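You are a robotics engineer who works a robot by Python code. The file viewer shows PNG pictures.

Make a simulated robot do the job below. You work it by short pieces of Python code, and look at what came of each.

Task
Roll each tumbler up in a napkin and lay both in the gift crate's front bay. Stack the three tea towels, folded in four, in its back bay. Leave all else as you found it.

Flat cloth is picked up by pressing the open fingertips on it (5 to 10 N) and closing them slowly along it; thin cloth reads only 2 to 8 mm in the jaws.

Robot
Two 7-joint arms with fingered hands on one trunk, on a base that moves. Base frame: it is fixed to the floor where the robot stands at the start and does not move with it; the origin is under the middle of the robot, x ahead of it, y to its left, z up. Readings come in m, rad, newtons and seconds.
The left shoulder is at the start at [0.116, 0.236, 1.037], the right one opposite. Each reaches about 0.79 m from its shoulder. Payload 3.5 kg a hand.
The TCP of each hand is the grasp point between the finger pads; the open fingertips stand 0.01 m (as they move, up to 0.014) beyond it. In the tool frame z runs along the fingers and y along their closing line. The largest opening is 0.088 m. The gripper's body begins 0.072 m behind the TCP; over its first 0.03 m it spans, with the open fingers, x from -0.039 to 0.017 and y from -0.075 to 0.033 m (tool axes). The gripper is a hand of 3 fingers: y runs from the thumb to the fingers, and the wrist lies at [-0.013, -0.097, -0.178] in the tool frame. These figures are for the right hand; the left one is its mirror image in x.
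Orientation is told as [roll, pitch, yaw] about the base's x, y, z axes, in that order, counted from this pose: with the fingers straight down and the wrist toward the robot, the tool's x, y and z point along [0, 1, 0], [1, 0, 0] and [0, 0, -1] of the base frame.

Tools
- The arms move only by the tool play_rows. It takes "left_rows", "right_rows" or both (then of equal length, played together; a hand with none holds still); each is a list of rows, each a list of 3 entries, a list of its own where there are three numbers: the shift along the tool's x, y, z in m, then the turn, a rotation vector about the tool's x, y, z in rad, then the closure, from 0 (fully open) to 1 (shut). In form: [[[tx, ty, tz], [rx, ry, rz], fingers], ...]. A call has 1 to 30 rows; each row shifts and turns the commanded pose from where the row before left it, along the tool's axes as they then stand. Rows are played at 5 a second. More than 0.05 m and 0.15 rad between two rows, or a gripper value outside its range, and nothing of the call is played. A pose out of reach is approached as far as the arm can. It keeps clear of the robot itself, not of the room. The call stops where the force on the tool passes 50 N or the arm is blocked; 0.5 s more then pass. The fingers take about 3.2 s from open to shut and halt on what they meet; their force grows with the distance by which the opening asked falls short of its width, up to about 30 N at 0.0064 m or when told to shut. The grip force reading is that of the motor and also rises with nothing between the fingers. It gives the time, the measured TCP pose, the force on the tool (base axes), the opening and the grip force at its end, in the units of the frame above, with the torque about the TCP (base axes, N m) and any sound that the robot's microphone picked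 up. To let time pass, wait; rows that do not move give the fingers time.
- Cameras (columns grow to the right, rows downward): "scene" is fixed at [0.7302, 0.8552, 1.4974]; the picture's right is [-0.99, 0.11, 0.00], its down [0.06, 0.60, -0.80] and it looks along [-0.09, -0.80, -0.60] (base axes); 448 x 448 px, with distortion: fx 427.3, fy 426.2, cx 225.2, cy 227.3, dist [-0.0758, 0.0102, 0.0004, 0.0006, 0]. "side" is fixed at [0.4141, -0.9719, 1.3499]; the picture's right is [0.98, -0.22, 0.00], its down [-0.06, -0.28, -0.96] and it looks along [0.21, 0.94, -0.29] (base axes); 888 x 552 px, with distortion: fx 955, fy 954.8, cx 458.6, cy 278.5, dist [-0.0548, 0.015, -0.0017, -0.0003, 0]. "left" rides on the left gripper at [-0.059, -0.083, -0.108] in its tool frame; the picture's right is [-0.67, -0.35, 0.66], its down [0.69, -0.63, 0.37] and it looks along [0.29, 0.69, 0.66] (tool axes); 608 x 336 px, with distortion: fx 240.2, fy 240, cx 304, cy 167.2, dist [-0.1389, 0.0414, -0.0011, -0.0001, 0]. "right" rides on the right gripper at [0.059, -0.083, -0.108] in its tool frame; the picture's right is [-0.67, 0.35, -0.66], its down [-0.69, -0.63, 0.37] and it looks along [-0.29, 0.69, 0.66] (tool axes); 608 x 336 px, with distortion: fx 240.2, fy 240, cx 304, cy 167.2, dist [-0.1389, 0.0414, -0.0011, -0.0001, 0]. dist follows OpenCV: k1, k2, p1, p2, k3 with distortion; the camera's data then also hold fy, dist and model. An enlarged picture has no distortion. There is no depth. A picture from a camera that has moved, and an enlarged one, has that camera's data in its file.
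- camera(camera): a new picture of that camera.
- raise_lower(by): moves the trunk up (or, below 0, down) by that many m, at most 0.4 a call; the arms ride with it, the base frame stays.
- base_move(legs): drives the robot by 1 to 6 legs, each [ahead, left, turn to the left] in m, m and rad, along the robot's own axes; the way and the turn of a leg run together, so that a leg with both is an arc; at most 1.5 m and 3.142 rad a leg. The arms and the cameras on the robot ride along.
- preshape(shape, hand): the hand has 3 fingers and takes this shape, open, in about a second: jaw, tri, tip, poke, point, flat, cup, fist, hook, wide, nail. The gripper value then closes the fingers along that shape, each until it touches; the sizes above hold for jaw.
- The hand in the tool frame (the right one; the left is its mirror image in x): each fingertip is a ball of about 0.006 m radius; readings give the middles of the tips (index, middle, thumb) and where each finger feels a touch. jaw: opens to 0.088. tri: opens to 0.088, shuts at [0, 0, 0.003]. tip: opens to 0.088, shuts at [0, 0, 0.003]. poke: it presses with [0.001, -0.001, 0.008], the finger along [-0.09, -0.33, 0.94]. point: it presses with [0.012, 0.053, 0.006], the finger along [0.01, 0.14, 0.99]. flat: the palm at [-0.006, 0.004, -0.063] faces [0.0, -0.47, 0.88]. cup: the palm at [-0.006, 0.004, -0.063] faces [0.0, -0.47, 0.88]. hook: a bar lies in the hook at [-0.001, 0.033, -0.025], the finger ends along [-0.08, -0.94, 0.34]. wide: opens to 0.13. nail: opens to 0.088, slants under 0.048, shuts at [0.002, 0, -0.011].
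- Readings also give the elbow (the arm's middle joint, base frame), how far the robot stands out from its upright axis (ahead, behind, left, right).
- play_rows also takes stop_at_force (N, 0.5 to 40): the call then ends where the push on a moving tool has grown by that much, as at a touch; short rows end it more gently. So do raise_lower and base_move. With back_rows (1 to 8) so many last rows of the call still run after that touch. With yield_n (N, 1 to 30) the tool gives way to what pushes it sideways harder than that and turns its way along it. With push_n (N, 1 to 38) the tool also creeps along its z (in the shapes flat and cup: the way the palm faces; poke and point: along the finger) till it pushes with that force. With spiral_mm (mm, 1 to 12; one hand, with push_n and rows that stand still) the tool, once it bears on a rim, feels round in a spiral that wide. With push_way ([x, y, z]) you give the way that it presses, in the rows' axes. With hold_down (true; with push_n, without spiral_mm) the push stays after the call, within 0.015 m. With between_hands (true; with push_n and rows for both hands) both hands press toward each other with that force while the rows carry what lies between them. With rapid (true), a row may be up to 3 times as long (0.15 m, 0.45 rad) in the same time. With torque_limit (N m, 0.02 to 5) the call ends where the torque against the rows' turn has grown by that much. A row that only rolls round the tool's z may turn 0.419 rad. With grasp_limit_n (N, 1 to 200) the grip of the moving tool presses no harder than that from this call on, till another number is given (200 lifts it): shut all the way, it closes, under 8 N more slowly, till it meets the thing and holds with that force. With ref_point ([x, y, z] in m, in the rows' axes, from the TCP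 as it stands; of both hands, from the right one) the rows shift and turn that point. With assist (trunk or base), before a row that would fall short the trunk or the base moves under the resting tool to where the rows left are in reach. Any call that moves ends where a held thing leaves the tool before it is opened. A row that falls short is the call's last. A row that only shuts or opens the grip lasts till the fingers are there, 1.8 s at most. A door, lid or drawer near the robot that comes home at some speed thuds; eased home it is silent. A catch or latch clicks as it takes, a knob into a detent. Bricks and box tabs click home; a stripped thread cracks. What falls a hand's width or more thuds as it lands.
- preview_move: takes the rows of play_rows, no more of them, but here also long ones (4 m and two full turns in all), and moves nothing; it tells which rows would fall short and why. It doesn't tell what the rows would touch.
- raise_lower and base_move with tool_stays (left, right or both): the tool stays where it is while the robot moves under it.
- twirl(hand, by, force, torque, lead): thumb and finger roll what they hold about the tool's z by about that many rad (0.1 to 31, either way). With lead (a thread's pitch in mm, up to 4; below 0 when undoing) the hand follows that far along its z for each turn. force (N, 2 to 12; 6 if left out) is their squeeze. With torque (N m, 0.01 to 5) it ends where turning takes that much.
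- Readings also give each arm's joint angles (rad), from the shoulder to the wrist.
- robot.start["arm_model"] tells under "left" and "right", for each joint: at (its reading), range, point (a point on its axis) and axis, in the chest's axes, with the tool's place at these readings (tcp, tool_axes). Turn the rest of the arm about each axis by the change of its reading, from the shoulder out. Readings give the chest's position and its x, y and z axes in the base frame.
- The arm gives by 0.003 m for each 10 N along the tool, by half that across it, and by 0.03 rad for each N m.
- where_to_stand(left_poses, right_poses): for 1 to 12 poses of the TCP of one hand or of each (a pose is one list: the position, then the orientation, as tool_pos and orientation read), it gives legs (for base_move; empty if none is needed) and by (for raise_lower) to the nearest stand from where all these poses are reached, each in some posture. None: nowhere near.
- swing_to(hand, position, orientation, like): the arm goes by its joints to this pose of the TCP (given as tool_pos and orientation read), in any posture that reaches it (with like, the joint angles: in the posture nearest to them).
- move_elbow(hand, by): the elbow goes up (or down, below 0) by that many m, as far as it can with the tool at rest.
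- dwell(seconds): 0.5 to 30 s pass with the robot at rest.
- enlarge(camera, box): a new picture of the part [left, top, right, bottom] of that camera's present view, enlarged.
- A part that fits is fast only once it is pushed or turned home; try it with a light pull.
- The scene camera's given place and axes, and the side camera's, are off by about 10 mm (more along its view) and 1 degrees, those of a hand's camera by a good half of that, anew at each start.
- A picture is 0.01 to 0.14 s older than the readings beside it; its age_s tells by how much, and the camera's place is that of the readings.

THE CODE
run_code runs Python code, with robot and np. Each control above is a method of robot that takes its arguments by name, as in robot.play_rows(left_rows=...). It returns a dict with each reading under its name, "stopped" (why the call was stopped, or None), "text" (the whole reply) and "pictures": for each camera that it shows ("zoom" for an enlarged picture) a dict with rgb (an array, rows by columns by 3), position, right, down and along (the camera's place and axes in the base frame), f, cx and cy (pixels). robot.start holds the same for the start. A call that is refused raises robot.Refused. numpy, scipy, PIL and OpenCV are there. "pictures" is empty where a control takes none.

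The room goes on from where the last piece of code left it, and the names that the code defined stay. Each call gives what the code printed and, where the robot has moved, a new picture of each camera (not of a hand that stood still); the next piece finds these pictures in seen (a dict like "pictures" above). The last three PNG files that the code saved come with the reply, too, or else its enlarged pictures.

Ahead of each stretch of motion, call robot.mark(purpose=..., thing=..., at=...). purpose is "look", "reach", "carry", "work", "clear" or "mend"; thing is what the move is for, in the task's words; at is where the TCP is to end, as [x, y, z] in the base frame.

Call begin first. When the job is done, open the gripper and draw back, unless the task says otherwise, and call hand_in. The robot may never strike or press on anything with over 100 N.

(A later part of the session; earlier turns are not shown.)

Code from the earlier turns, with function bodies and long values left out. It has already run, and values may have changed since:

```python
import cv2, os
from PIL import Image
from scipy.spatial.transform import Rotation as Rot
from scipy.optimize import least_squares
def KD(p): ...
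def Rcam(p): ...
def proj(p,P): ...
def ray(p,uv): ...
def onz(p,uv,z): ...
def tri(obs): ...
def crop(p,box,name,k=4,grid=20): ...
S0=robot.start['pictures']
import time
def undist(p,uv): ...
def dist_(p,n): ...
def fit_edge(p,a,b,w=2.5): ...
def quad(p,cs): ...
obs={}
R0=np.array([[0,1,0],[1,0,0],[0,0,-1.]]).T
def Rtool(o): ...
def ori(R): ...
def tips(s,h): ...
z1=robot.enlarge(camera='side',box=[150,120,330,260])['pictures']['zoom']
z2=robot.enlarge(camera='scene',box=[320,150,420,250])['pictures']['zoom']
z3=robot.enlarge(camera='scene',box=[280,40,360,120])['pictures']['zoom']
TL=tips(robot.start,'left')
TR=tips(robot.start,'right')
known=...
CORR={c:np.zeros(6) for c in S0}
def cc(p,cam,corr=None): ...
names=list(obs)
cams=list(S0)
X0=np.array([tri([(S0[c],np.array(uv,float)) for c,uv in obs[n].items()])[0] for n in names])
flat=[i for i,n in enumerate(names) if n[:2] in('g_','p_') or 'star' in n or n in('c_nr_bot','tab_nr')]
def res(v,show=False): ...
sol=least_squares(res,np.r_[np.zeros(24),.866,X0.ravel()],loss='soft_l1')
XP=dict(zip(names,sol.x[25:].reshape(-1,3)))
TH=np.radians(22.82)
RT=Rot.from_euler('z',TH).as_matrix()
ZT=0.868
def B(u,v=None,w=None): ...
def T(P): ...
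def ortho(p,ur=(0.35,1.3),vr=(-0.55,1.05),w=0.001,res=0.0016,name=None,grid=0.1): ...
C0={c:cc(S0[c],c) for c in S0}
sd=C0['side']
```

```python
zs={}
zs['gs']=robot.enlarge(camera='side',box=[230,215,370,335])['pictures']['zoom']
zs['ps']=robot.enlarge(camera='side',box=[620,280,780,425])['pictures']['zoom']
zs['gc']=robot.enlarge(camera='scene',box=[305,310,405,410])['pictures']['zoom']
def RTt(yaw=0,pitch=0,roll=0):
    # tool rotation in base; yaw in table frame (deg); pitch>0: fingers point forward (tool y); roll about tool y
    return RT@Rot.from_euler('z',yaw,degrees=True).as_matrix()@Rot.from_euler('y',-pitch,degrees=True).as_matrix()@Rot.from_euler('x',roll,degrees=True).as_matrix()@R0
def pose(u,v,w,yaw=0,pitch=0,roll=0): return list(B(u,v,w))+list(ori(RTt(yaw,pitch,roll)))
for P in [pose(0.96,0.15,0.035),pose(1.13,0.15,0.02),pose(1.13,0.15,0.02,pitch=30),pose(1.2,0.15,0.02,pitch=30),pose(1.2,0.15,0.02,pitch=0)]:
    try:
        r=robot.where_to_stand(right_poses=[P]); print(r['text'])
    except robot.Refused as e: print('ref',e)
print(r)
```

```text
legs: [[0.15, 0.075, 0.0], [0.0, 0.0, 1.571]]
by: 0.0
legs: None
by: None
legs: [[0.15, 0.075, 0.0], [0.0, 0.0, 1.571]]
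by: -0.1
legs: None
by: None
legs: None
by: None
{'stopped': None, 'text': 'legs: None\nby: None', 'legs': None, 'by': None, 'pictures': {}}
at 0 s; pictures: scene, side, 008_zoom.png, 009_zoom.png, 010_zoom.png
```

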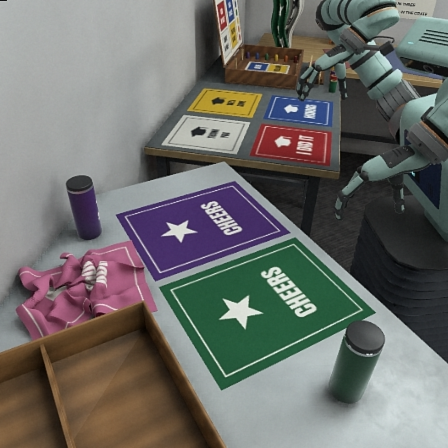

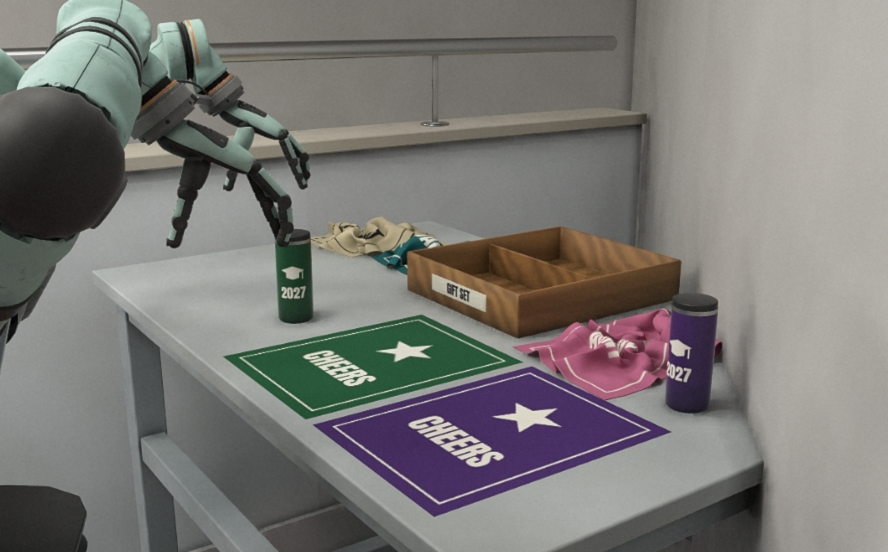

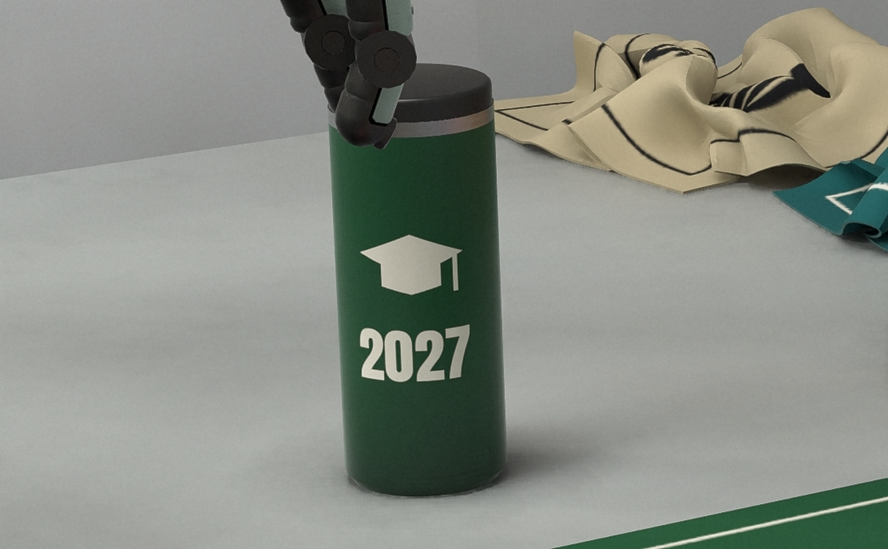

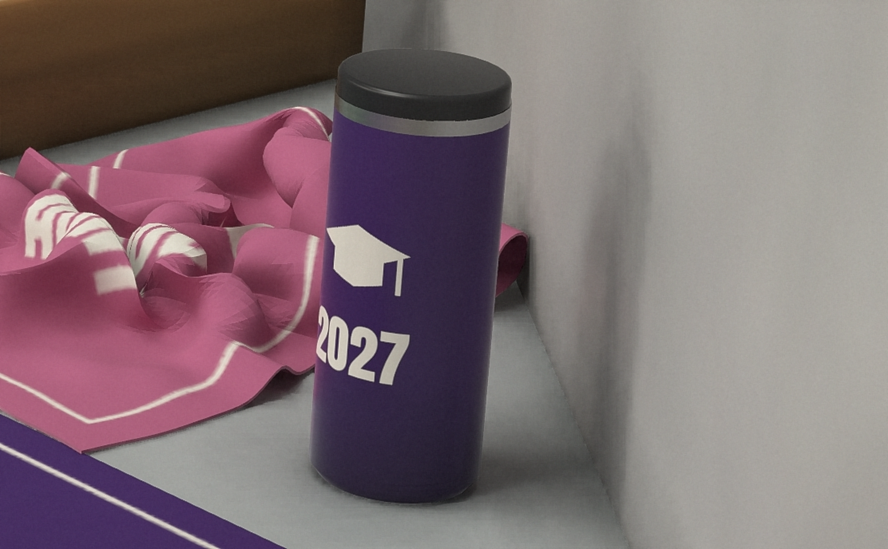

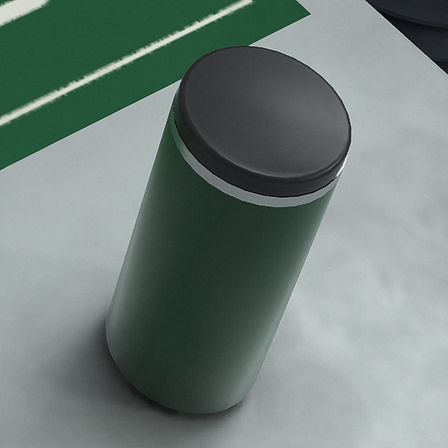

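```python
gs=cc(zs['gs'],'side');ps=cc(zs['ps'],'side');gc=cc(zs['gc'],'scene')
def circ(p,uvs,z):
    P=T(onz(p,uvs,ZT+z))[:,:2]
    A=np.c_[2*P,np.ones(len(P))]; s=np.linalg.lstsq(A,(P**2).sum(1),rcond=None)[0]
    return s[:2],np.sqrt(s[2]+s[:2]@s[:2])
print('green top',T(tri([(gs,np.array([411.,81])),(gc,np.array([265.,112]))])[0]))
print('purple top',T(tri([(ps,np.array([425.,72])),(C0['scene'],np.array([78.7,181.5]))])[0]))
print('green base side',T(onz(gs,[(346,472),(507,468),(428,496)],ZT)))
print('purple base side',T(onz(ps,[(310,470),(477,482),(395,503)],ZT)))
print('green top ring',T(onz(gs,[(328,92),(493,88)],ZT+.14)))
print('pedestal',T(tri([(cc(z2,'scene'),np.array([235.,222])),(sd,np.array([35.,485]))])[0]))
print('base on floor in right cam',T(onz(C0['right'],[(0,298),(50,311),(98,335)],0.2)),T(onz(C0['right'],[(0,298),(50,311),(98,335)],0.3)))
AM=robot.start['arm_model']
def rod(a,t):
    K=np.array([[0,-a[2],a[1]],[a[2],0,-a[0]],[-a[1],a[0],0]]); return np.eye(3)+np.sin(t)*K+(1-np.cos(t))*K@K
ARM={h:dict(at=np.array(m['at']),rng=np.array(m['range']),pt=np.array(m['point']),ax=np.array(m['axis'])/np.linalg.norm(m['axis'],axis=1)[:,None],tcp=np.array(m['tcp']),R=np.array(m['tool_axes']).T) for h,m in AM.items()}
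def fk(h,q):
    m=ARM[h];R=np.eye(3);t=np.zeros(3);P=[];A=[]
    for i in range(7):
        P.append(R@m['pt'][i]+t);A.append(R@m['ax'][i])
        Ri=rod(m['ax'][i],q[i]-m['at'][i]); t=t+R@(m['pt'][i]-Ri@m['pt'][i]); R=R@Ri
    return R@m['tcp']+t,R@m['R'],np.array(P),np.array(A)
def chest(s): return np.array(s['chest position']),np.array(s['chest axes']).T
for h in('left','right'):
    p,R,P,A=fk(h,np.array(robot.start[h+'_joint angles'])); cp,cR=chest(robot.start)
    print(h,cp+cR@p,robot.start[h+'_tool_pos']); print(cp+P@cR.T)
    print(fk(h,np.zeros(7))[2:], fk(h,np.zeros(7))[0])
zr=robot.enlarge(camera='right',box=[0,120,380,336])
zr=robot.enlarge(camera='side',box=[0,250,450,552])
```

```text
green top [0.6389 0.2667 0.1408]
purple top [ 0.8891 -0.3236  0.141 ]
green base side [[0.6166 0.2839 0.    ]
 [0.6649 0.2562 0.    ]
 [0.6286 0.2444 0.    ]]
purple base side [[ 0.8699 -0.305   0.    ]
 [ 0.9084 -0.3436  0.    ]
 [ 0.8728 -0.3395  0.    ]]
green top ring [[0.6103 0.2698 0.14  ]
 [0.6589 0.2441 0.14  ]]
pedestal [ 0.1754 -0.1173  0.0062]
base on floor in right cam [[ 0.2551  0.0389 -0.668 ]
 [ 0.2226 -0.065  -0.668 ]
 [ 0.1629 -0.2015 -0.668 ]] [[ 0.2581  0.0233 -0.568 ]
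 [ 0.2286 -0.0707 -0.568 ]
 [ 0.1747 -0.1943 -0.568 ]]
left [0.4413 0.3402 1.1169] [0.4452, 0.3415, 1.1141]
[[0.0933 0.173  1.0289]
 [0.1156 0.2361 1.0369]
 [0.1252 0.3225 1.0612]
 [0.1676 0.5166 1.1375]
 [0.2317 0.4789 1.1982]
 [0.344  0.3528 1.2944]
 [0.3772 0.3528 1.2506]]
(array([[ 0.0362,  0.172 ,  0.0006],
       [ 0.0362,  0.2394,  0.0007],
       [ 0.0364,  0.2395, -0.0896],
       [ 0.0661,  0.2398, -0.3003],
       [ 0.0375,  0.2399, -0.3919],
       [ 0.0381,  0.2401, -0.5863],
       [ 0.0382,  0.2401, -0.6413]]), array([[ 0.0013, -0.9551, -0.2964],
       [ 1.    ,  0.0003,  0.0034],
       [-0.0033, -0.0009,  1.    ],
       [ 0.0002, -1.    , -0.001 ],
       [-0.0034, -0.0009,  1.    ],
       [-0.0015, -0.8664,  0.4994],
       [-0.0034, -0.0009,  1.    ]])) [ 0.0091  0.2275 -0.7867]
right [ 0.3957 -0.0672  1.1415] [0.3993, -0.0658, 1.1386]
[[ 0.0933 -0.173   1.0289]
 [ 0.1136 -0.2296  1.0594]
 [ 0.166  -0.2766  1.1159]
 [ 0.2957 -0.3617  1.2616]
 [ 0.309  -0.2728  1.2952]
 [ 0.2985 -0.0802  1.3191]
 [ 0.3317 -0.0801  1.2753]]
(array([[ 0.0363, -0.174 ,  0.0003],
       [ 0.0364, -0.2414,  0.0003],
       [ 0.0367, -0.2414, -0.0901],
       [ 0.0663, -0.2411, -0.3008],
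       [ 0.0377, -0.241 , -0.3923],
       [ 0.0383, -0.2408, -0.5867],
       [ 0.0385, -0.2407, -0.6417]]), array([[-0.0007, -0.9556,  0.2946],
       [-1.    , -0.0003, -0.0034],
       [ 0.0034,  0.0009, -1.    ],
       [ 0.0004, -1.    , -0.0009],
       [ 0.0034,  0.0009, -1.    ],
       [ 0.002 , -0.8655, -0.501 ],
       [ 0.0035,  0.001 , -1.    ]])) [ 0.0093 -0.2279 -0.7871]
at 0 s; pictures: 017_zoom.png, 018_zoom.png
```

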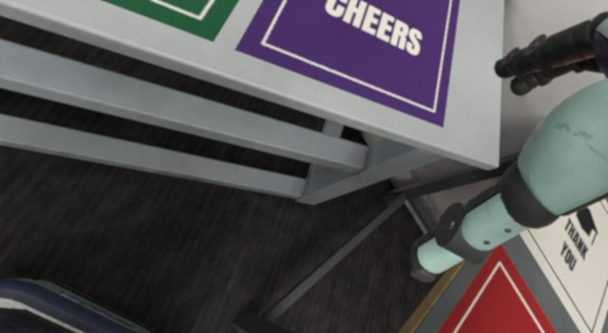

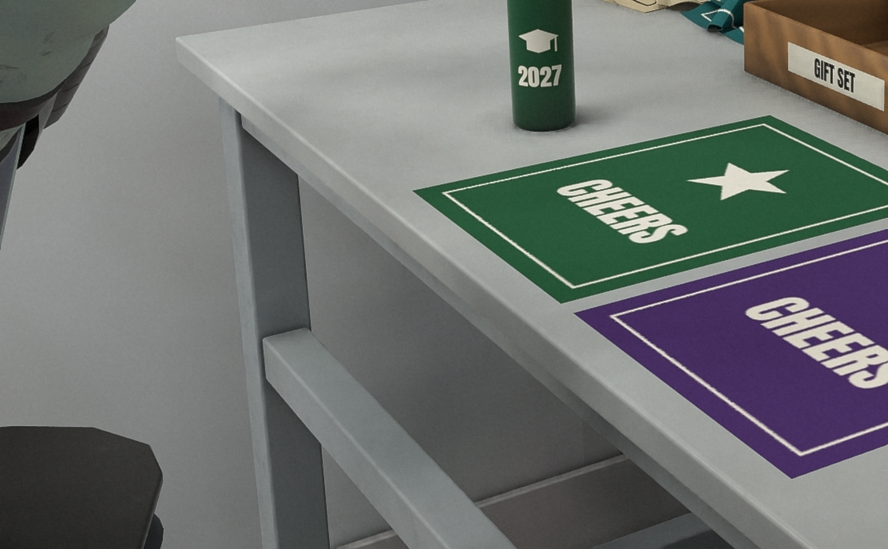

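```python
for h in('left','right'):   # trim the model's tcp to the reading
    cp,cR=chest(robot.start); q=np.array(robot.start[h+'_joint angles'])
    p,R,P,A=fk(h,q); ARM[h]['tcp']=ARM[h]['tcp']+cR.T@(np.array(robot.start[h+'_tool_pos'])-cp)-p
def ik(h,p,R,q0,ch,iters=60,null=0.0):
    cp,cR=ch; pt=cR.T@(p-cp); Rt=cR.T@R; q=np.array(q0,float); rng=ARM[h]['rng']
    mid=rng.mean(1); hw=(rng[:,1]-rng[:,0])/2
    for it in range(iters):
        x,Rx,P,A=fk(h,q)
        e=np.r_[pt-x,.25*Rot.from_matrix(Rt@Rx.T).as_rotvec()]
        J=np.r_[np.cross(A,x-P).T,.25*A.T]
        z=(q-mid)/hw; W=1/(1+8*z**8)
        Jp=(W[:,None]*J.T)@np.linalg.inv((J*W)@J.T+1e-4*np.eye(6))
        dq=Jp@e
        if null and it<iters-8: dq+=(np.eye(7)-Jp@J)@(-null*z**5)
        n=np.abs(dq).max()
        if n>.3: dq*=.3/n
        q=np.clip(q+dq,rng[:,0]+.02,rng[:,1]-.02)
        if not null and np.linalg.norm(e)<1e-4: break
    x,Rx,P,A=fk(h,q); e=np.r_[pt-x,.25*Rot.from_matrix(Rt@Rx.T).as_rotvec()]
    return q,np.linalg.norm(e),cp+P@cR.T
def vchest(u0,v0,x,z,pitch,yaw=0):
    Rb=RT@Rot.from_euler('z',yaw,degrees=True).as_matrix()
    return B(u0,v0,0)*[1,1,0]+Rb@[x,0,z], Rb@Rot.from_euler('y',pitch,degrees=True).as_matrix()
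QN={'left':np.array([.6,.9,-.3,1.6,1.8,-1.2,1.0]),'right':np.array([.6,.9,.3,1.6,-1.8,1.2,-1.0])}
tests=[('left','pinch g',(0.49,0.13,0.005),RTt(-20,0)),('right','pinch g',(0.49,-0.05,0.005),RTt(20,0)),
('left','pinch p',(0.49,-0.15,0.005),RTt(-20,0)),('right','pinch p',(0.49,-0.33,0.005),RTt(20,0)),
('left','over g',(0.68,0.13,0.03),RTt(-20,-30)),('right','over p',(0.68,-0.33,0.03),RTt(20,-30)),
('left','flat g',(0.85,0.04,0.03),RTt(0,28)),('left','bay',(0.99,0.148,0.04),RTt(0,15)),
('left','side g',(0.64,0.269,0.075),RTt(0,0,-65)),('right','side p',(0.889,-0.324,0.075),RTt(0,0,65))]
for nm,ch in[('now',vchest(.18,-.1,.058,1.039,16.5)),('up .15',vchest(.18,-.1,.0,1.19,0)),('up .15 bowed',vchest(.18,-.1,.058,1.19,16.5))]:
    print(nm)
    for h,n,p,R in tests:
        q,e,P=ik(h,B(*p),R,QN[h],ch,iters=120,null=.3)
        print('  ',h,n,q.round(2),round(e,3),'elbow',T(P[3]).round(2),'wrist',T(P[5]).round(2))
print(RT.T@RTt(0,0,65))
for z in(.7,.8,.9): print(z,T(onz(C0['scene'],[(143,148),(339,171)],z)),T(onz(C0['right'],[(390,238),(250,335)],z)))
```

```text
now
   left pinch g [-0.87  1.52  1.18  2.49  1.52 -1.18  1.23] 0.188 elbow [0.22 0.43 0.22] wrist [0.46 0.27 0.2 ]
   right pinch g [ 2.52  0.45 -1.7   2.44 -2.37  1.45 -1.24] 0.0 elbow [ 0.53 -0.28  0.37] wrist [ 0.4  -0.1   0.19]
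   left pinch p [ 2.41  0.46 -1.62  2.44  1.64 -1.6   2.75] 0.0 elbow [0.55 0.08 0.34] wrist [ 0.4  -0.1   0.19]
   right pinch p [-0.92  1.53  1.23  2.49 -2.27  1.16 -2.54] 0.186 elbow [ 0.22 -0.63  0.22] wrist [ 0.46 -0.47  0.2 ]
   left over g [ 1.79  1.34 -1.33  1.88  2.24 -1.72  1.12] 0.0 elbow [0.49 0.35 0.24] wrist [0.69 0.14 0.24]
   right over p [ 2.25  1.32 -1.93  1.87 -1.65  1.38 -2.98] 0.006 elbow [ 0.49 -0.53  0.31] wrist [ 0.69 -0.34  0.24]
   left flat g [ 1.11  0.71 -0.56  1.88  0.68 -1.63  1.42] 0.0 elbow [0.53 0.27 0.03] wrist [0.68 0.05 0.14]
   left bay [ 1.48  0.72 -0.61  0.94  1.04 -1.18  0.75] 0.0 elbow [0.58 0.24 0.12] wrist [0.85 0.16 0.19]
   left side g [ 0.28  0.84  0.71  1.86  2.36 -1.74  1.09] 0.0 elbow [ 0.32  0.37 -0.03] wrist [0.54 0.44 0.14]
   right side p [ 1.13  0.95 -0.37  1.18 -1.55  1.06 -2.98] 0.002 elbow [ 0.51 -0.53  0.07] wrist [ 0.79 -0.49  0.14]
up .15
   left pinch g [-0.25  0.56 -0.13  2.49  1.01 -1.73  0.7 ] 0.01 elbow [0.17 0.29 0.07] wrist [0.4  0.18 0.18]
   right pinch g [ 2.14 -0.01 -2.19  2.14 -2.77  1.11 -0.72] 0.0 elbow [ 0.48 -0.18  0.45] wrist [ 0.4  -0.1   0.19]
   left pinch p [ 0.2  -0.   -0.96  2.14  0.5  -2.15  1.35] 0.0 elbow [0.29 0.11 0.03] wrist [ 0.4  -0.1   0.19]
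   right pinch p [ 0.12  1.31 -0.69  2.49 -2.84  1.24 -2.53] 0.059 elbow [ 0.26 -0.63  0.23] wrist [ 0.41 -0.39  0.18]
   left over g [ 1.08  0.94 -1.14  1.53  1.82 -1.61  0.93] 0.0 elbow [0.47 0.32 0.27] wrist [0.69 0.14 0.24]
   right over p [ 1.6   0.95 -1.96  1.53 -1.63  1.03 -2.97] 0.0 elbow [ 0.49 -0.49  0.39] wrist [ 0.69 -0.34  0.24]
   left flat g [ 0.7   0.4  -0.63  1.37  0.17 -1.02  1.22] 0.0 elbow [0.44 0.22 0.13] wrist [0.68 0.05 0.14]
   left bay [ 1.33  0.43 -1.77  0.35  1.76 -0.35  0.5 ] 0.042 elbow [0.53 0.17 0.27] wrist [0.8  0.16 0.18]
   left side g [ 0.17  0.53  0.52  1.47  2.11 -1.78  0.65] 0.0 elbow [0.29 0.3  0.08] wrist [0.54 0.44 0.14]
   right side p [ 1.    0.49 -0.24  0.36 -1.56  1.12 -2.98] 0.185 elbow [ 0.5  -0.43  0.21] wrist [ 0.77 -0.49  0.14]
up .15 bowed
   left pinch g [-0.26  0.62 -0.04  2.49  0.93 -1.62  0.7 ] 0.1 elbow [0.16 0.31 0.09] wrist [0.42 0.2  0.13]
   right pinch g [ 2.52 -0.08 -2.15  2.27 -2.73  1.22 -0.58] 0.0 elbow [ 0.5  -0.14  0.45] wrist [ 0.4  -0.1   0.19]
   left pinch p [ 0.21 -0.1  -0.99  2.27  0.24 -2.16  1.18] 0.0 elbow [0.27 0.08 0.01] wrist [ 0.4  -0.1   0.19]
   right pinch p [-0.05  1.41 -0.38  2.49 -2.84  1.24 -2.41] 0.136 elbow [ 0.27 -0.64  0.25] wrist [ 0.44 -0.42  0.15]
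   left over g [ 1.35  1.19 -1.2   1.85  1.81 -1.53  1.08] 0.0 elbow [0.5  0.35 0.29] wrist [0.69 0.14 0.24]
   right over p [ 1.94  1.18 -2.    1.84 -1.8   1.02 -2.75] 0.0 elbow [ 0.53 -0.52  0.4 ] wrist [ 0.69 -0.34  0.24]
   left flat g [ 0.79  0.47 -0.5   1.69  0.19 -1.21  1.21] 0.0 elbow [0.46 0.23 0.08] wrist [0.68 0.05 0.14]
   left bay [ 1.31  0.58 -0.61  0.76  0.81 -0.82  0.65] 0.0 elbow [0.56 0.21 0.21] wrist [0.85 0.16 0.19]
   left side g [ 0.22  0.57  0.63  1.69  2.21 -1.74  0.7 ] 0.0 elbow [0.29 0.31 0.06] wrist [0.54 0.44 0.14]
   right side p [ 0.97  0.71 -0.25  0.95 -1.57  1.03 -2.98] 0.095 elbow [ 0.5  -0.49  0.15] wrist [ 0.79 -0.49  0.14]
[[-0.      1.      0.    ]
 [ 0.4226 -0.      0.9063]
 [ 0.9063  0.     -0.4226]]
0.7 [[ 0.5284 -0.98   -0.168 ]
 [-0.0468 -0.484  -0.168 ]] [[ 0.6026 -1.1042 -0.168 ]
 [ 0.2297 -0.4512 -0.168 ]]
0.8 [[ 0.5886 -0.7933 -0.068 ]
 [ 0.0863 -0.3602 -0.068 ]] [[ 0.5452 -0.9266 -0.068 ]
 [ 0.24   -0.3921 -0.068 ]]
0.9 [[ 0.6487 -0.6065  0.032 ]
 [ 0.2194 -0.2364  0.032 ]] [[ 0.4879 -0.749   0.032 ]
 [ 0.2503 -0.333   0.032 ]]
at 0 s; pictures: none, as the robot has not moved
```

```python
crop(S0['scene'],[130,60,400,260],'a.png',k=4)
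crop(S0['right'],[120,170,460,336],'b.png',k=3)
X,e=tri([(C0['scene'],np.array([248.5,157.5])),(C0['right'],np.array([314.,287]))]);print(X,T(X),e)
print(T(onz(C0['scene'],[(143,148),(339,171),(340,100)],X[2])),onz(C0['scene'],[(143,148),(339,171),(340,100)],X[2]))
```

```text
[ 0.5106 -0.3421  0.8369] [ 0.3379 -0.5134 -0.0311] [0.3350129150062322, 0.48672161702585165]
[[ 0.6108 -0.7244 -0.0311]
 [ 0.1354 -0.3146 -0.0311]
 [-0.2701 -0.7659 -0.0311]] [[ 0.8439 -0.4309  0.8369]
 [ 0.2468 -0.2374  0.8369]
 [ 0.0481 -0.8108  0.8369]]
at 0 s; pictures: a.png, b.png
```

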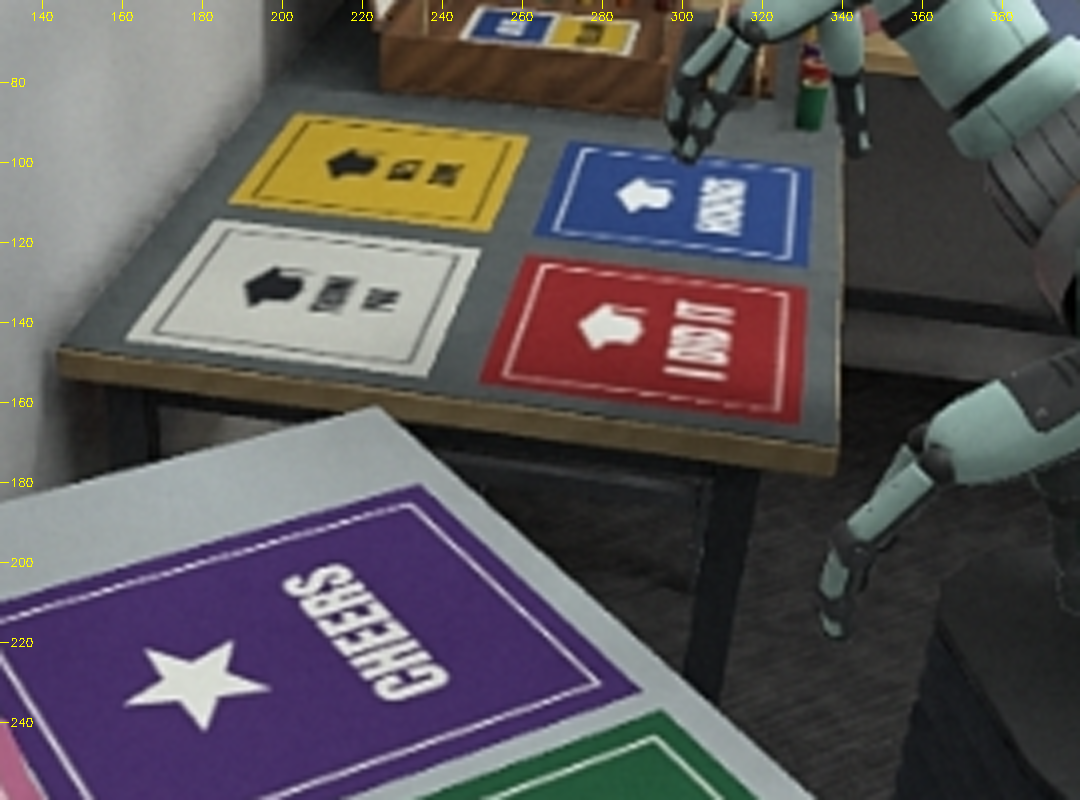

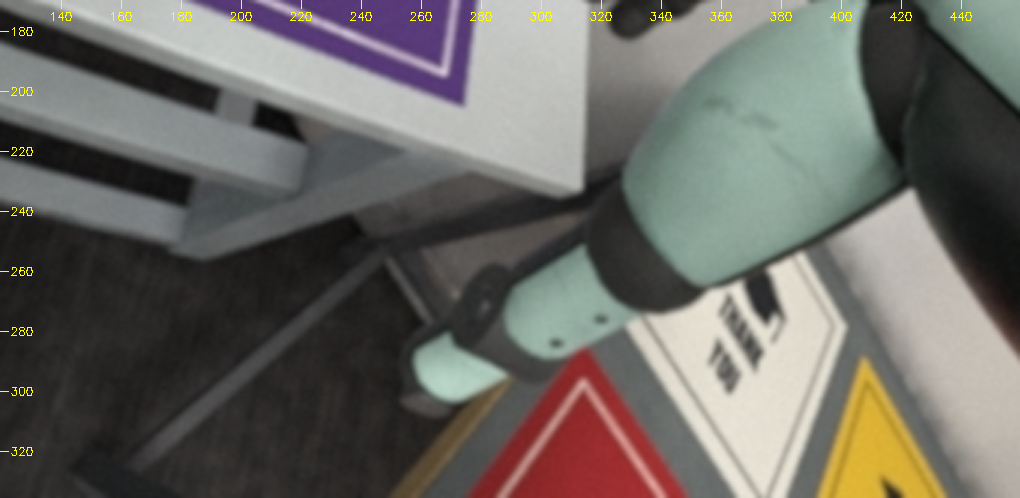

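```python
ST=robot.start
def show(r=None):
    r=r or ST
    print('t',r['time'],'stopped:',r['stopped'])
    for h in('left','right'):
        R=RT.T@Rtool(r[h+'_orientation'])
        print(h,'T',T(r[h+'_tool_pos']),'z',R[:,2].round(2),'y',R[:,1].round(2),'F',(np.array(r[h+'_contact_force'])@RT).round(1),'w',r[h+'_gripper_width'],'ff',r[h+'_finger_force'],'q',np.round(r[h+'_joint angles'],2),'elb',T(r[h+'_elbow']).round(2))
    x,y,a=r['robot x, y, heading']; cp,cR=chest(r)
    print('base',T([x,y,0])[:2],round(np.degrees(a-TH),1),'chest',T(cp),'pitch',round(np.degrees(np.arcsin(-cR[2,0])),1),r['trunk travel left (down, up)'])
    known=set(robot.start)
    for k in r:
        if k not in known: print(k,':',r[k])
robot.mark(purpose='reach',thing='tumblers',at=[0.445,0.341,1.26])
t0=time.time()
ST=robot.raise_lower(by=0.15); show(); print(time.time()-t0); print(ST['text'])
```

```text
t 2.4 stopped: None
left T [0.5438 0.1421 0.3948] z [-0. -0. -1.] y [ 0.92 -0.39  0.  ] F [-2.8  2.6  1.5] w 0.0876 ff 0.1 q [ 1.4   1.64 -0.63  1.9   2.22 -1.89  1.28] elb [0.34 0.41 0.43]
right T [ 0.3436 -0.2158  0.4193] z [-0. -0. -1.] y [ 0.92 -0.39 -0.  ] F [-1.2  0.2  1.5] w 0.0876 ff 0.0 q [ 2.35  1.06 -1.42  1.96 -1.98  1.83 -2.3 ] elb [ 0.08 -0.42  0.57]
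base [0.0007 0.0006] -22.8 chest [-0.0007  0.0017  0.3324] pitch 5.0 [-0.275, 0.179]
2.7649073600769043
time: 2.4
left_tool_pos: [0.4461, 0.3419, 1.2628]
left_orientation: [-0.003, 0.0, -0.002]
left_contact_force: [-3.6, 1.3, 1.5]
left_wrist_torque: [-0.13, -0.45, 0.12]
left_gripper_width: 0.0876
left_finger_force: 0.1
left_shape: jaw
left_fingertips: [[-0.0052, 0.0487, 0.0016], [0.0087, 0.0504, 0.0031], [-0.0005, -0.0498, 0.0017]]
left_joint angles: [1.405, 1.642, -0.63, 1.902, 2.215, -1.894, 1.279]
left_elbow: [0.152, 0.509, 1.299]
right_tool_pos: [0.4004, -0.0656, 1.2873]
right_orientation: [-0.002, 0.004, 0.002]
right_contact_force: [-1.2, -0.3, 1.5]
right_wrist_torque: [0.06, 0.16, 0.02]
right_gripper_width: 0.0876
right_finger_force: 0.0
right_shape: jaw
right_fingertips: [[0.006, 0.0492, 0.002], [-0.0086, 0.0499, 0.0036], [-0.0002, -0.0491, 0.0005]]
right_joint angles: [2.354, 1.058, -1.419, 1.958, -1.983, 1.831, -2.304]
right_elbow: [0.236, -0.358, 1.433]
trunk travel left (down, up): [-0.275, 0.179]
robot x, y, heading: [0.0004, 0.0008, 0.001]
stands out: [0.51, 0.23, 0.58, 0.42]
chest position: [-0.0013, 0.0013, 1.2004]
chest axes: [[0.9961, -0.0001, -0.088], [0.0, 1.0, -0.0011], [0.088, 0.001, 0.9961]]
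at 2 s; pictures: scene, right, left, side
```

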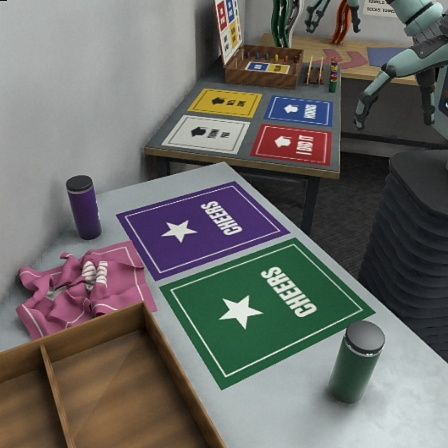

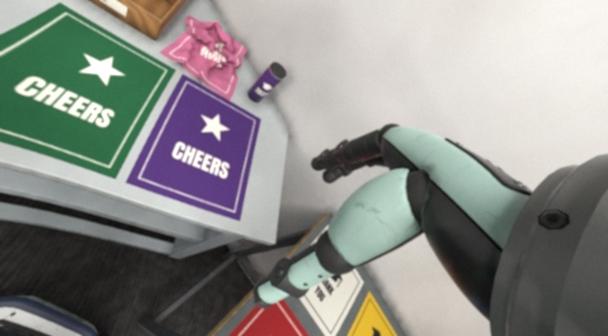

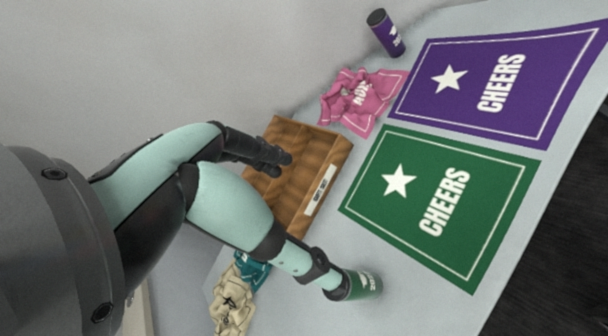

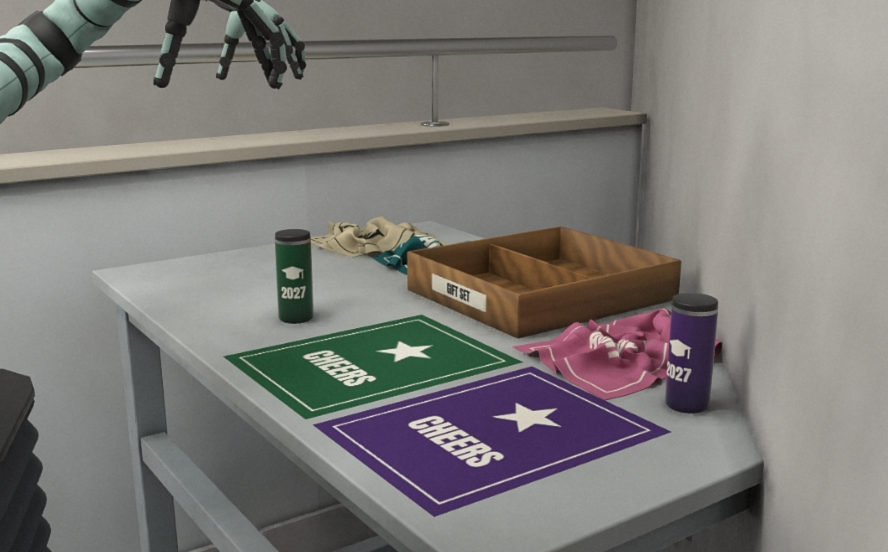

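```python
def margin(h,q):
    r=ARM[h]['rng']; return np.minimum(q-r[:,0],r[:,1]-q).min()
qL=np.array(ST['left_joint angles']);qR=np.array(ST['right_joint angles'])
for st in[(.14,0,-10),(.17,0,-10),(.14,-.02,-20)]:
    ch=vchest(st[0],st[1],0,1.2,5,st[2]); print('stand',st)
    tests=[('left','pinch g',(0.49,0.13,0.005),RTt(-20,0)),('right','pinch g',(0.49,-0.05,0.005),RTt(20,0)),
    ('left','pinch p',(0.49,-0.15,0.005),RTt(-20,0)),('right','pinch p',(0.49,-0.33,0.005),RTt(20,0)),
    ('left','over g',(0.68,0.13,0.035),RTt(-20,-15)),('right','over g',(0.68,-0.05,0.035),RTt(20,-15)),('left','over p',(0.68,-0.15,0.035),RTt(-20,-15)),('right','over p',(0.68,-0.33,0.035),RTt(20,-15)),
    ('left','flat g',(0.85,0.04,0.03),RTt(0,28)),('right','flat p',(0.85,-.237,0.03),RTt(0,28)),('left','flat g0',(0.6,0.04,0.03),RTt(0,28)),('right','flat p0',(0.6,-.237,0.03),RTt(0,28))]
    tests+=[('left','side g %d'%y,(0.64,0.269,0.075),RTt(y,0,-70)) for y in(0,30,60)]
    tests+=[('right','side p %d'%y,(0.889,-0.324,0.075),RTt(y,0,70)) for y in(-40,-60,-80,-100)]
    for h,n,p,R in tests:
        q,e,P=ik(h,B(*p),R,QN[h],ch,iters=100,null=.3)
        print('  ',h,n,q.round(2),round(e,3),'m%.2f'%margin(h,q),'elbow',T(P[3]).round(2),'wrist',T(P[5]).round(2))
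```

```text
stand (0.14, 0, -10)
   left pinch g [-0.15  0.21 -0.23  2.49  0.71 -1.93  0.76] 0.002 m0.02 elbow [0.18 0.29 0.04] wrist [0.4  0.18 0.18]
   right pinch g [ 1.99  0.33 -2.23  2.16 -2.84  1.07 -1.08] 0.045 m0.02 elbow [ 0.45 -0.25  0.43] wrist [ 0.4  -0.1   0.19]
   left pinch p [ 0.69  0.05 -1.03  1.85  0.73 -2.17  1.83] 0.0 m0.45 elbow [0.39 0.16 0.09] wrist [ 0.4  -0.1   0.19]
   right pinch p [ 0.84  1.48 -1.27  2.19 -2.6   0.67 -2.5 ] 0.0 m0.26 elbow [ 0.21 -0.54  0.32] wrist [ 0.4  -0.38  0.19]
   left over g [ 1.01  1.03 -1.02  1.75  1.47 -1.43  1.18] 0.0 m0.76 elbow [0.47 0.39 0.26] wrist [0.64 0.16 0.24]
   right over g [ 1.77  0.33 -1.9   1.18 -1.71  0.87 -2.64] 0.0 m0.36 elbow [ 0.46 -0.26  0.37] wrist [ 0.64 -0.08  0.24]
   left over p [ 1.38  0.22 -1.18  1.04  1.41 -1.52  1.38] 0.0 m0.62 elbow [0.52 0.14 0.26] wrist [ 0.64 -0.12  0.24]
   right over p [ 1.55  0.93 -1.79  1.27 -1.57  0.83 -2.98] 0.072 m0.02 elbow [ 0.39 -0.44  0.36] wrist [ 0.64 -0.36  0.24]
   left flat g [ 0.83  0.36 -0.59  1.22  0.06 -1.09  1.37] 0.0 m0.76 elbow [0.46 0.24 0.14] wrist [0.68 0.05 0.14]
   right flat p [ 1.39  0.48 -1.68  0.83 -2.84  0.45 -1.53] 0.055 m0.02 elbow [ 0.43 -0.33  0.27] wrist [ 0.68 -0.25  0.15]
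   left flat g0 [ 0.15  0.22 -0.64  2.15 -0.19 -1.56  1.31] 0.0 m0.36 elbow [0.27 0.27 0.03] wrist [0.43 0.05 0.14]
   right flat p0 [ 2.34 -0.38 -2.55  2.24 -2.84  1.31  0.41] 0.228 m0.02 elbow [ 0.37 -0.04  0.42] wrist [ 0.33 -0.11  0.14]
   left side g 0 [ 0.1   0.42  0.55  1.68  1.99 -1.54  0.67] 0.0 m0.82 elbow [0.27 0.36 0.06] wrist [0.54 0.44 0.13]
   left side g 30 [-0.24  0.6   0.21  2.05  1.12 -0.58  1.19] 0.0 m0.46 elbow [0.18 0.41 0.09] wrist [0.47 0.37 0.13]
   left side g 60 [-0.19  0.1   0.18  2.25  0.11 -0.84  1.84] 0.0 m0.27 elbow [0.17 0.27 0.03] wrist [0.44 0.27 0.13]
   right side p -40 [ 1.12  0.32 -0.13  0.34 -1.57  0.4  -2.98] 0.066 m0.02 elbow [ 0.42 -0.32  0.21] wrist [ 0.69 -0.38  0.13]
   right side p -60 [ 1.3   0.17 -1.35  0.05 -1.74 -0.13 -1.5 ] 0.06 m0.02 elbow [ 0.43 -0.25  0.23] wrist [ 0.7  -0.29  0.12]
   right side p -80 [ 1.45  0.2  -2.36  0.37 -2.66  0.7   0.18] 0.0 m0.20 elbow [ 0.44 -0.26  0.25] wrist [ 0.7  -0.26  0.12]
   right side p -100 [ 1.48  0.14 -2.29  0.38 -2.55  1.12 -0.07] 0.033 m0.28 elbow [ 0.44 -0.24  0.26] wrist [ 0.7  -0.21  0.13]
stand (0.17, 0, -10)
   left pinch g [-0.28  0.1  -0.24  2.49  0.62 -1.9   0.63] 0.035 m0.02 elbow [0.17 0.26 0.04] wrist [0.41 0.17 0.17]
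   right pinch g [ 2.12  0.18 -2.32  2.24 -2.84  1.1  -0.81] 0.065 m0.02 elbow [ 0.47 -0.19  0.45] wrist [ 0.4  -0.1   0.19]
   left pinch p [ 0.5  -0.07 -0.99  1.9   0.55 -2.21  1.69] 0.0 m0.34 elbow [0.37 0.15 0.06] wrist [ 0.4  -0.1   0.19]
   right pinch p [ 0.58  1.52 -1.05  2.27 -2.64  0.72 -2.55] 0.0 m0.22 elbow [ 0.2  -0.55  0.31] wrist [ 0.4  -0.38  0.19]
   left over g [ 1.    1.08 -1.05  1.89  1.44 -1.44  1.28] 0.0 m0.63 elbow [0.5  0.41 0.27] wrist [0.64 0.16 0.24]
   right over g [ 1.8   0.39 -1.91  1.36 -1.82  0.85 -2.46] 0.0 m0.54 elbow [ 0.48 -0.28  0.38] wrist [ 0.64 -0.08  0.24]
   left over p [ 1.38  0.27 -1.23  1.21  1.42 -1.56  1.52] 0.0 m0.67 elbow [0.55 0.15 0.26] wrist [ 0.64 -0.12  0.24]
   right over p [ 1.62  1.   -1.92  1.44 -1.57  0.73 -2.98] 0.039 m0.02 elbow [ 0.4  -0.45  0.38] wrist [ 0.64 -0.36  0.24]
   left flat g [ 0.74  0.36 -0.57  1.38  0.06 -1.19  1.37] 0.0 m0.76 elbow [0.47 0.25 0.12] wrist [0.68 0.05 0.14]
   right flat p [ 1.65  0.48 -2.25  1.1  -2.84  0.59 -0.87] 0.1 m0.02 elbow [ 0.48 -0.32  0.34] wrist [ 0.68 -0.24  0.15]
   left flat g0 [ 0.06  0.19 -0.68  2.22 -0.26 -1.57  1.3 ] 0.0 m0.30 elbow [0.27 0.27 0.03] wrist [0.43 0.05 0.14]
   right flat p0 [ 2.34 -0.38 -2.55  2.3  -2.84  1.4   0.42] 0.206 m0.02 elbow [ 0.4  -0.04  0.42] wrist [ 0.34 -0.12  0.15]
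   left side g 0 [-0.    0.41  0.55  1.78  2.02 -1.52  0.68] 0.0 m0.74 elbow [0.27 0.36 0.06] wrist [0.54 0.44 0.13]
   left side g 30 [-0.33  0.56  0.25  2.13  1.15 -0.58  1.14] 0.0 m0.38 elbow [0.18 0.41 0.09] wrist [0.47 0.37 0.13]
   left side g 60 [-0.3   0.09  0.16  2.32  0.09 -0.82  1.85] 0.0 m0.19 elbow [0.16 0.28 0.04] wrist [0.44 0.27 0.13]
   right side p -40 [ 1.    0.41 -0.34  0.58 -1.53  0.36 -2.98] 0.008 m0.02 elbow [ 0.42 -0.35  0.19] wrist [ 0.7  -0.39  0.12]
   right side p -60 [ 1.01 -0.15  0.88  0.88 -2.84  0.43 -2.8 ] 0.043 m0.02 elbow [ 0.42 -0.22  0.15] wrist [ 0.69 -0.33  0.12]
   right side p -80 [ 1.61  0.32 -2.46  0.83 -2.84  0.92  0.41] 0.0 m0.02 elbow [ 0.48 -0.29  0.31] wrist [ 0.7  -0.26  0.12]
   right side p -100 [ 1.41  0.05 -2.26  0.19 -2.53  1.1  -0.14] 0.003 m0.16 elbow [ 0.47 -0.22  0.23] wrist [ 0.73 -0.2   0.12]
stand (0.14, -0.02, -20)
   left pinch g [-0.38  0.4  -0.07  2.49  0.74 -1.76  0.85] 0.055 m0.02 elbow [0.19 0.34 0.07] wrist [0.41 0.18 0.15]
   right pinch g [ 1.91  0.23 -2.05  1.99 -2.84  1.02 -1.35] 0.006 m0.02 elbow [ 0.41 -0.29  0.4 ] wrist [ 0.4  -0.1   0.19]
   left pinch p [ 0.29 -0.04 -0.75  2.04  0.39 -2.18  1.47] 0.0 m0.36 elbow [0.32 0.13 0.04] wrist [ 0.4  -0.1   0.19]
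   right pinch p [ 1.23  1.22 -1.6   2.08 -2.59  0.68 -2.44] 0.0 m0.28 elbow [ 0.21 -0.55  0.32] wrist [ 0.4  -0.38  0.19]
   left over g [ 0.72  1.31 -0.82  1.93  1.46 -1.37  1.2 ] 0.0 m0.58 elbow [0.48 0.4  0.28] wrist [0.64 0.16 0.24]
   right over g [ 1.75 -0.01 -1.81  0.78 -1.6   0.98 -2.95] 0.0 m0.05 elbow [ 0.41 -0.23  0.33] wrist [ 0.64 -0.08  0.24]
   left over p [ 1.28  0.57 -1.19  1.41  1.44 -1.58  1.59] 0.0 m0.97 elbow [0.56 0.15 0.26] wrist [ 0.64 -0.12  0.24]
   right over p [ 1.56  0.6  -1.7   1.01 -1.57  0.94 -2.98] 0.108 m0.02 elbow [ 0.37 -0.42  0.33] wrist [ 0.64 -0.36  0.24]
   left flat g [ 0.58  0.51 -0.36  1.48  0.09 -1.17  1.3 ] 0.0 m0.91 elbow [0.46 0.24 0.11] wrist [0.68 0.05 0.14]
   right flat p [ 1.44 -0.02 -1.89  0.19 -2.32  0.13 -1.92] 0.009 m0.16 elbow [ 0.4  -0.26  0.24] wrist [ 0.67 -0.25  0.14]
   left flat g0 [-0.07  0.23 -0.45  2.31 -0.24 -1.49  1.24] 0.0 m0.21 elbow [0.25 0.25 0.03] wrist [0.43 0.05 0.14]
   right flat p0 [ 2.36 -0.38 -2.55  2.03 -2.84  1.2   0.23] 0.184 m0.02 elbow [ 0.36 -0.1   0.42] wrist [ 0.36 -0.13  0.14]
   left side g 0 [-0.06  0.41  0.82  1.71  2.11 -1.65  0.68] 0.0 m0.76 elbow [0.28 0.33 0.06] wrist [0.54 0.44 0.13]
   left side g 30 [-0.37  0.34  0.59  2.09  1.44 -0.81  0.89] 0.0 m0.43 elbow [0.19 0.34 0.07] wrist [0.47 0.37 0.13]
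   left side g 60 [-0.37  0.09  0.4   2.31  0.23 -0.77  1.81] 0.0 m0.20 elbow [0.16 0.26 0.05] wrist [0.44 0.27 0.13]
   right side p -40 [ 1.2   0.14 -0.35  0.34 -1.53  0.28 -2.98] 0.054 m0.02 elbow [ 0.38 -0.33  0.22] wrist [ 0.65 -0.37  0.14]
   right side p -60 [ 1.31 -0.05  0.79  0.15 -2.51 -0.02 -2.98] 0.029 m0.02 elbow [ 0.4  -0.3   0.24] wrist [ 0.66 -0.32  0.14]
   right side p -80 [ 1.4  -0.05 -2.31  0.08 -2.51  0.57 -0.03] 0.044 m0.04 elbow [ 0.39 -0.26  0.22] wrist [ 0.66 -0.27  0.13]
   right side p -100 [ 1.52 -0.02 -2.28  0.35 -2.55  1.1  -0.11] 0.075 m0.29 elbow [ 0.4  -0.26  0.26] wrist [ 0.66 -0.23  0.14]
at 2 s; pictures: none, as the robot has not moved
```

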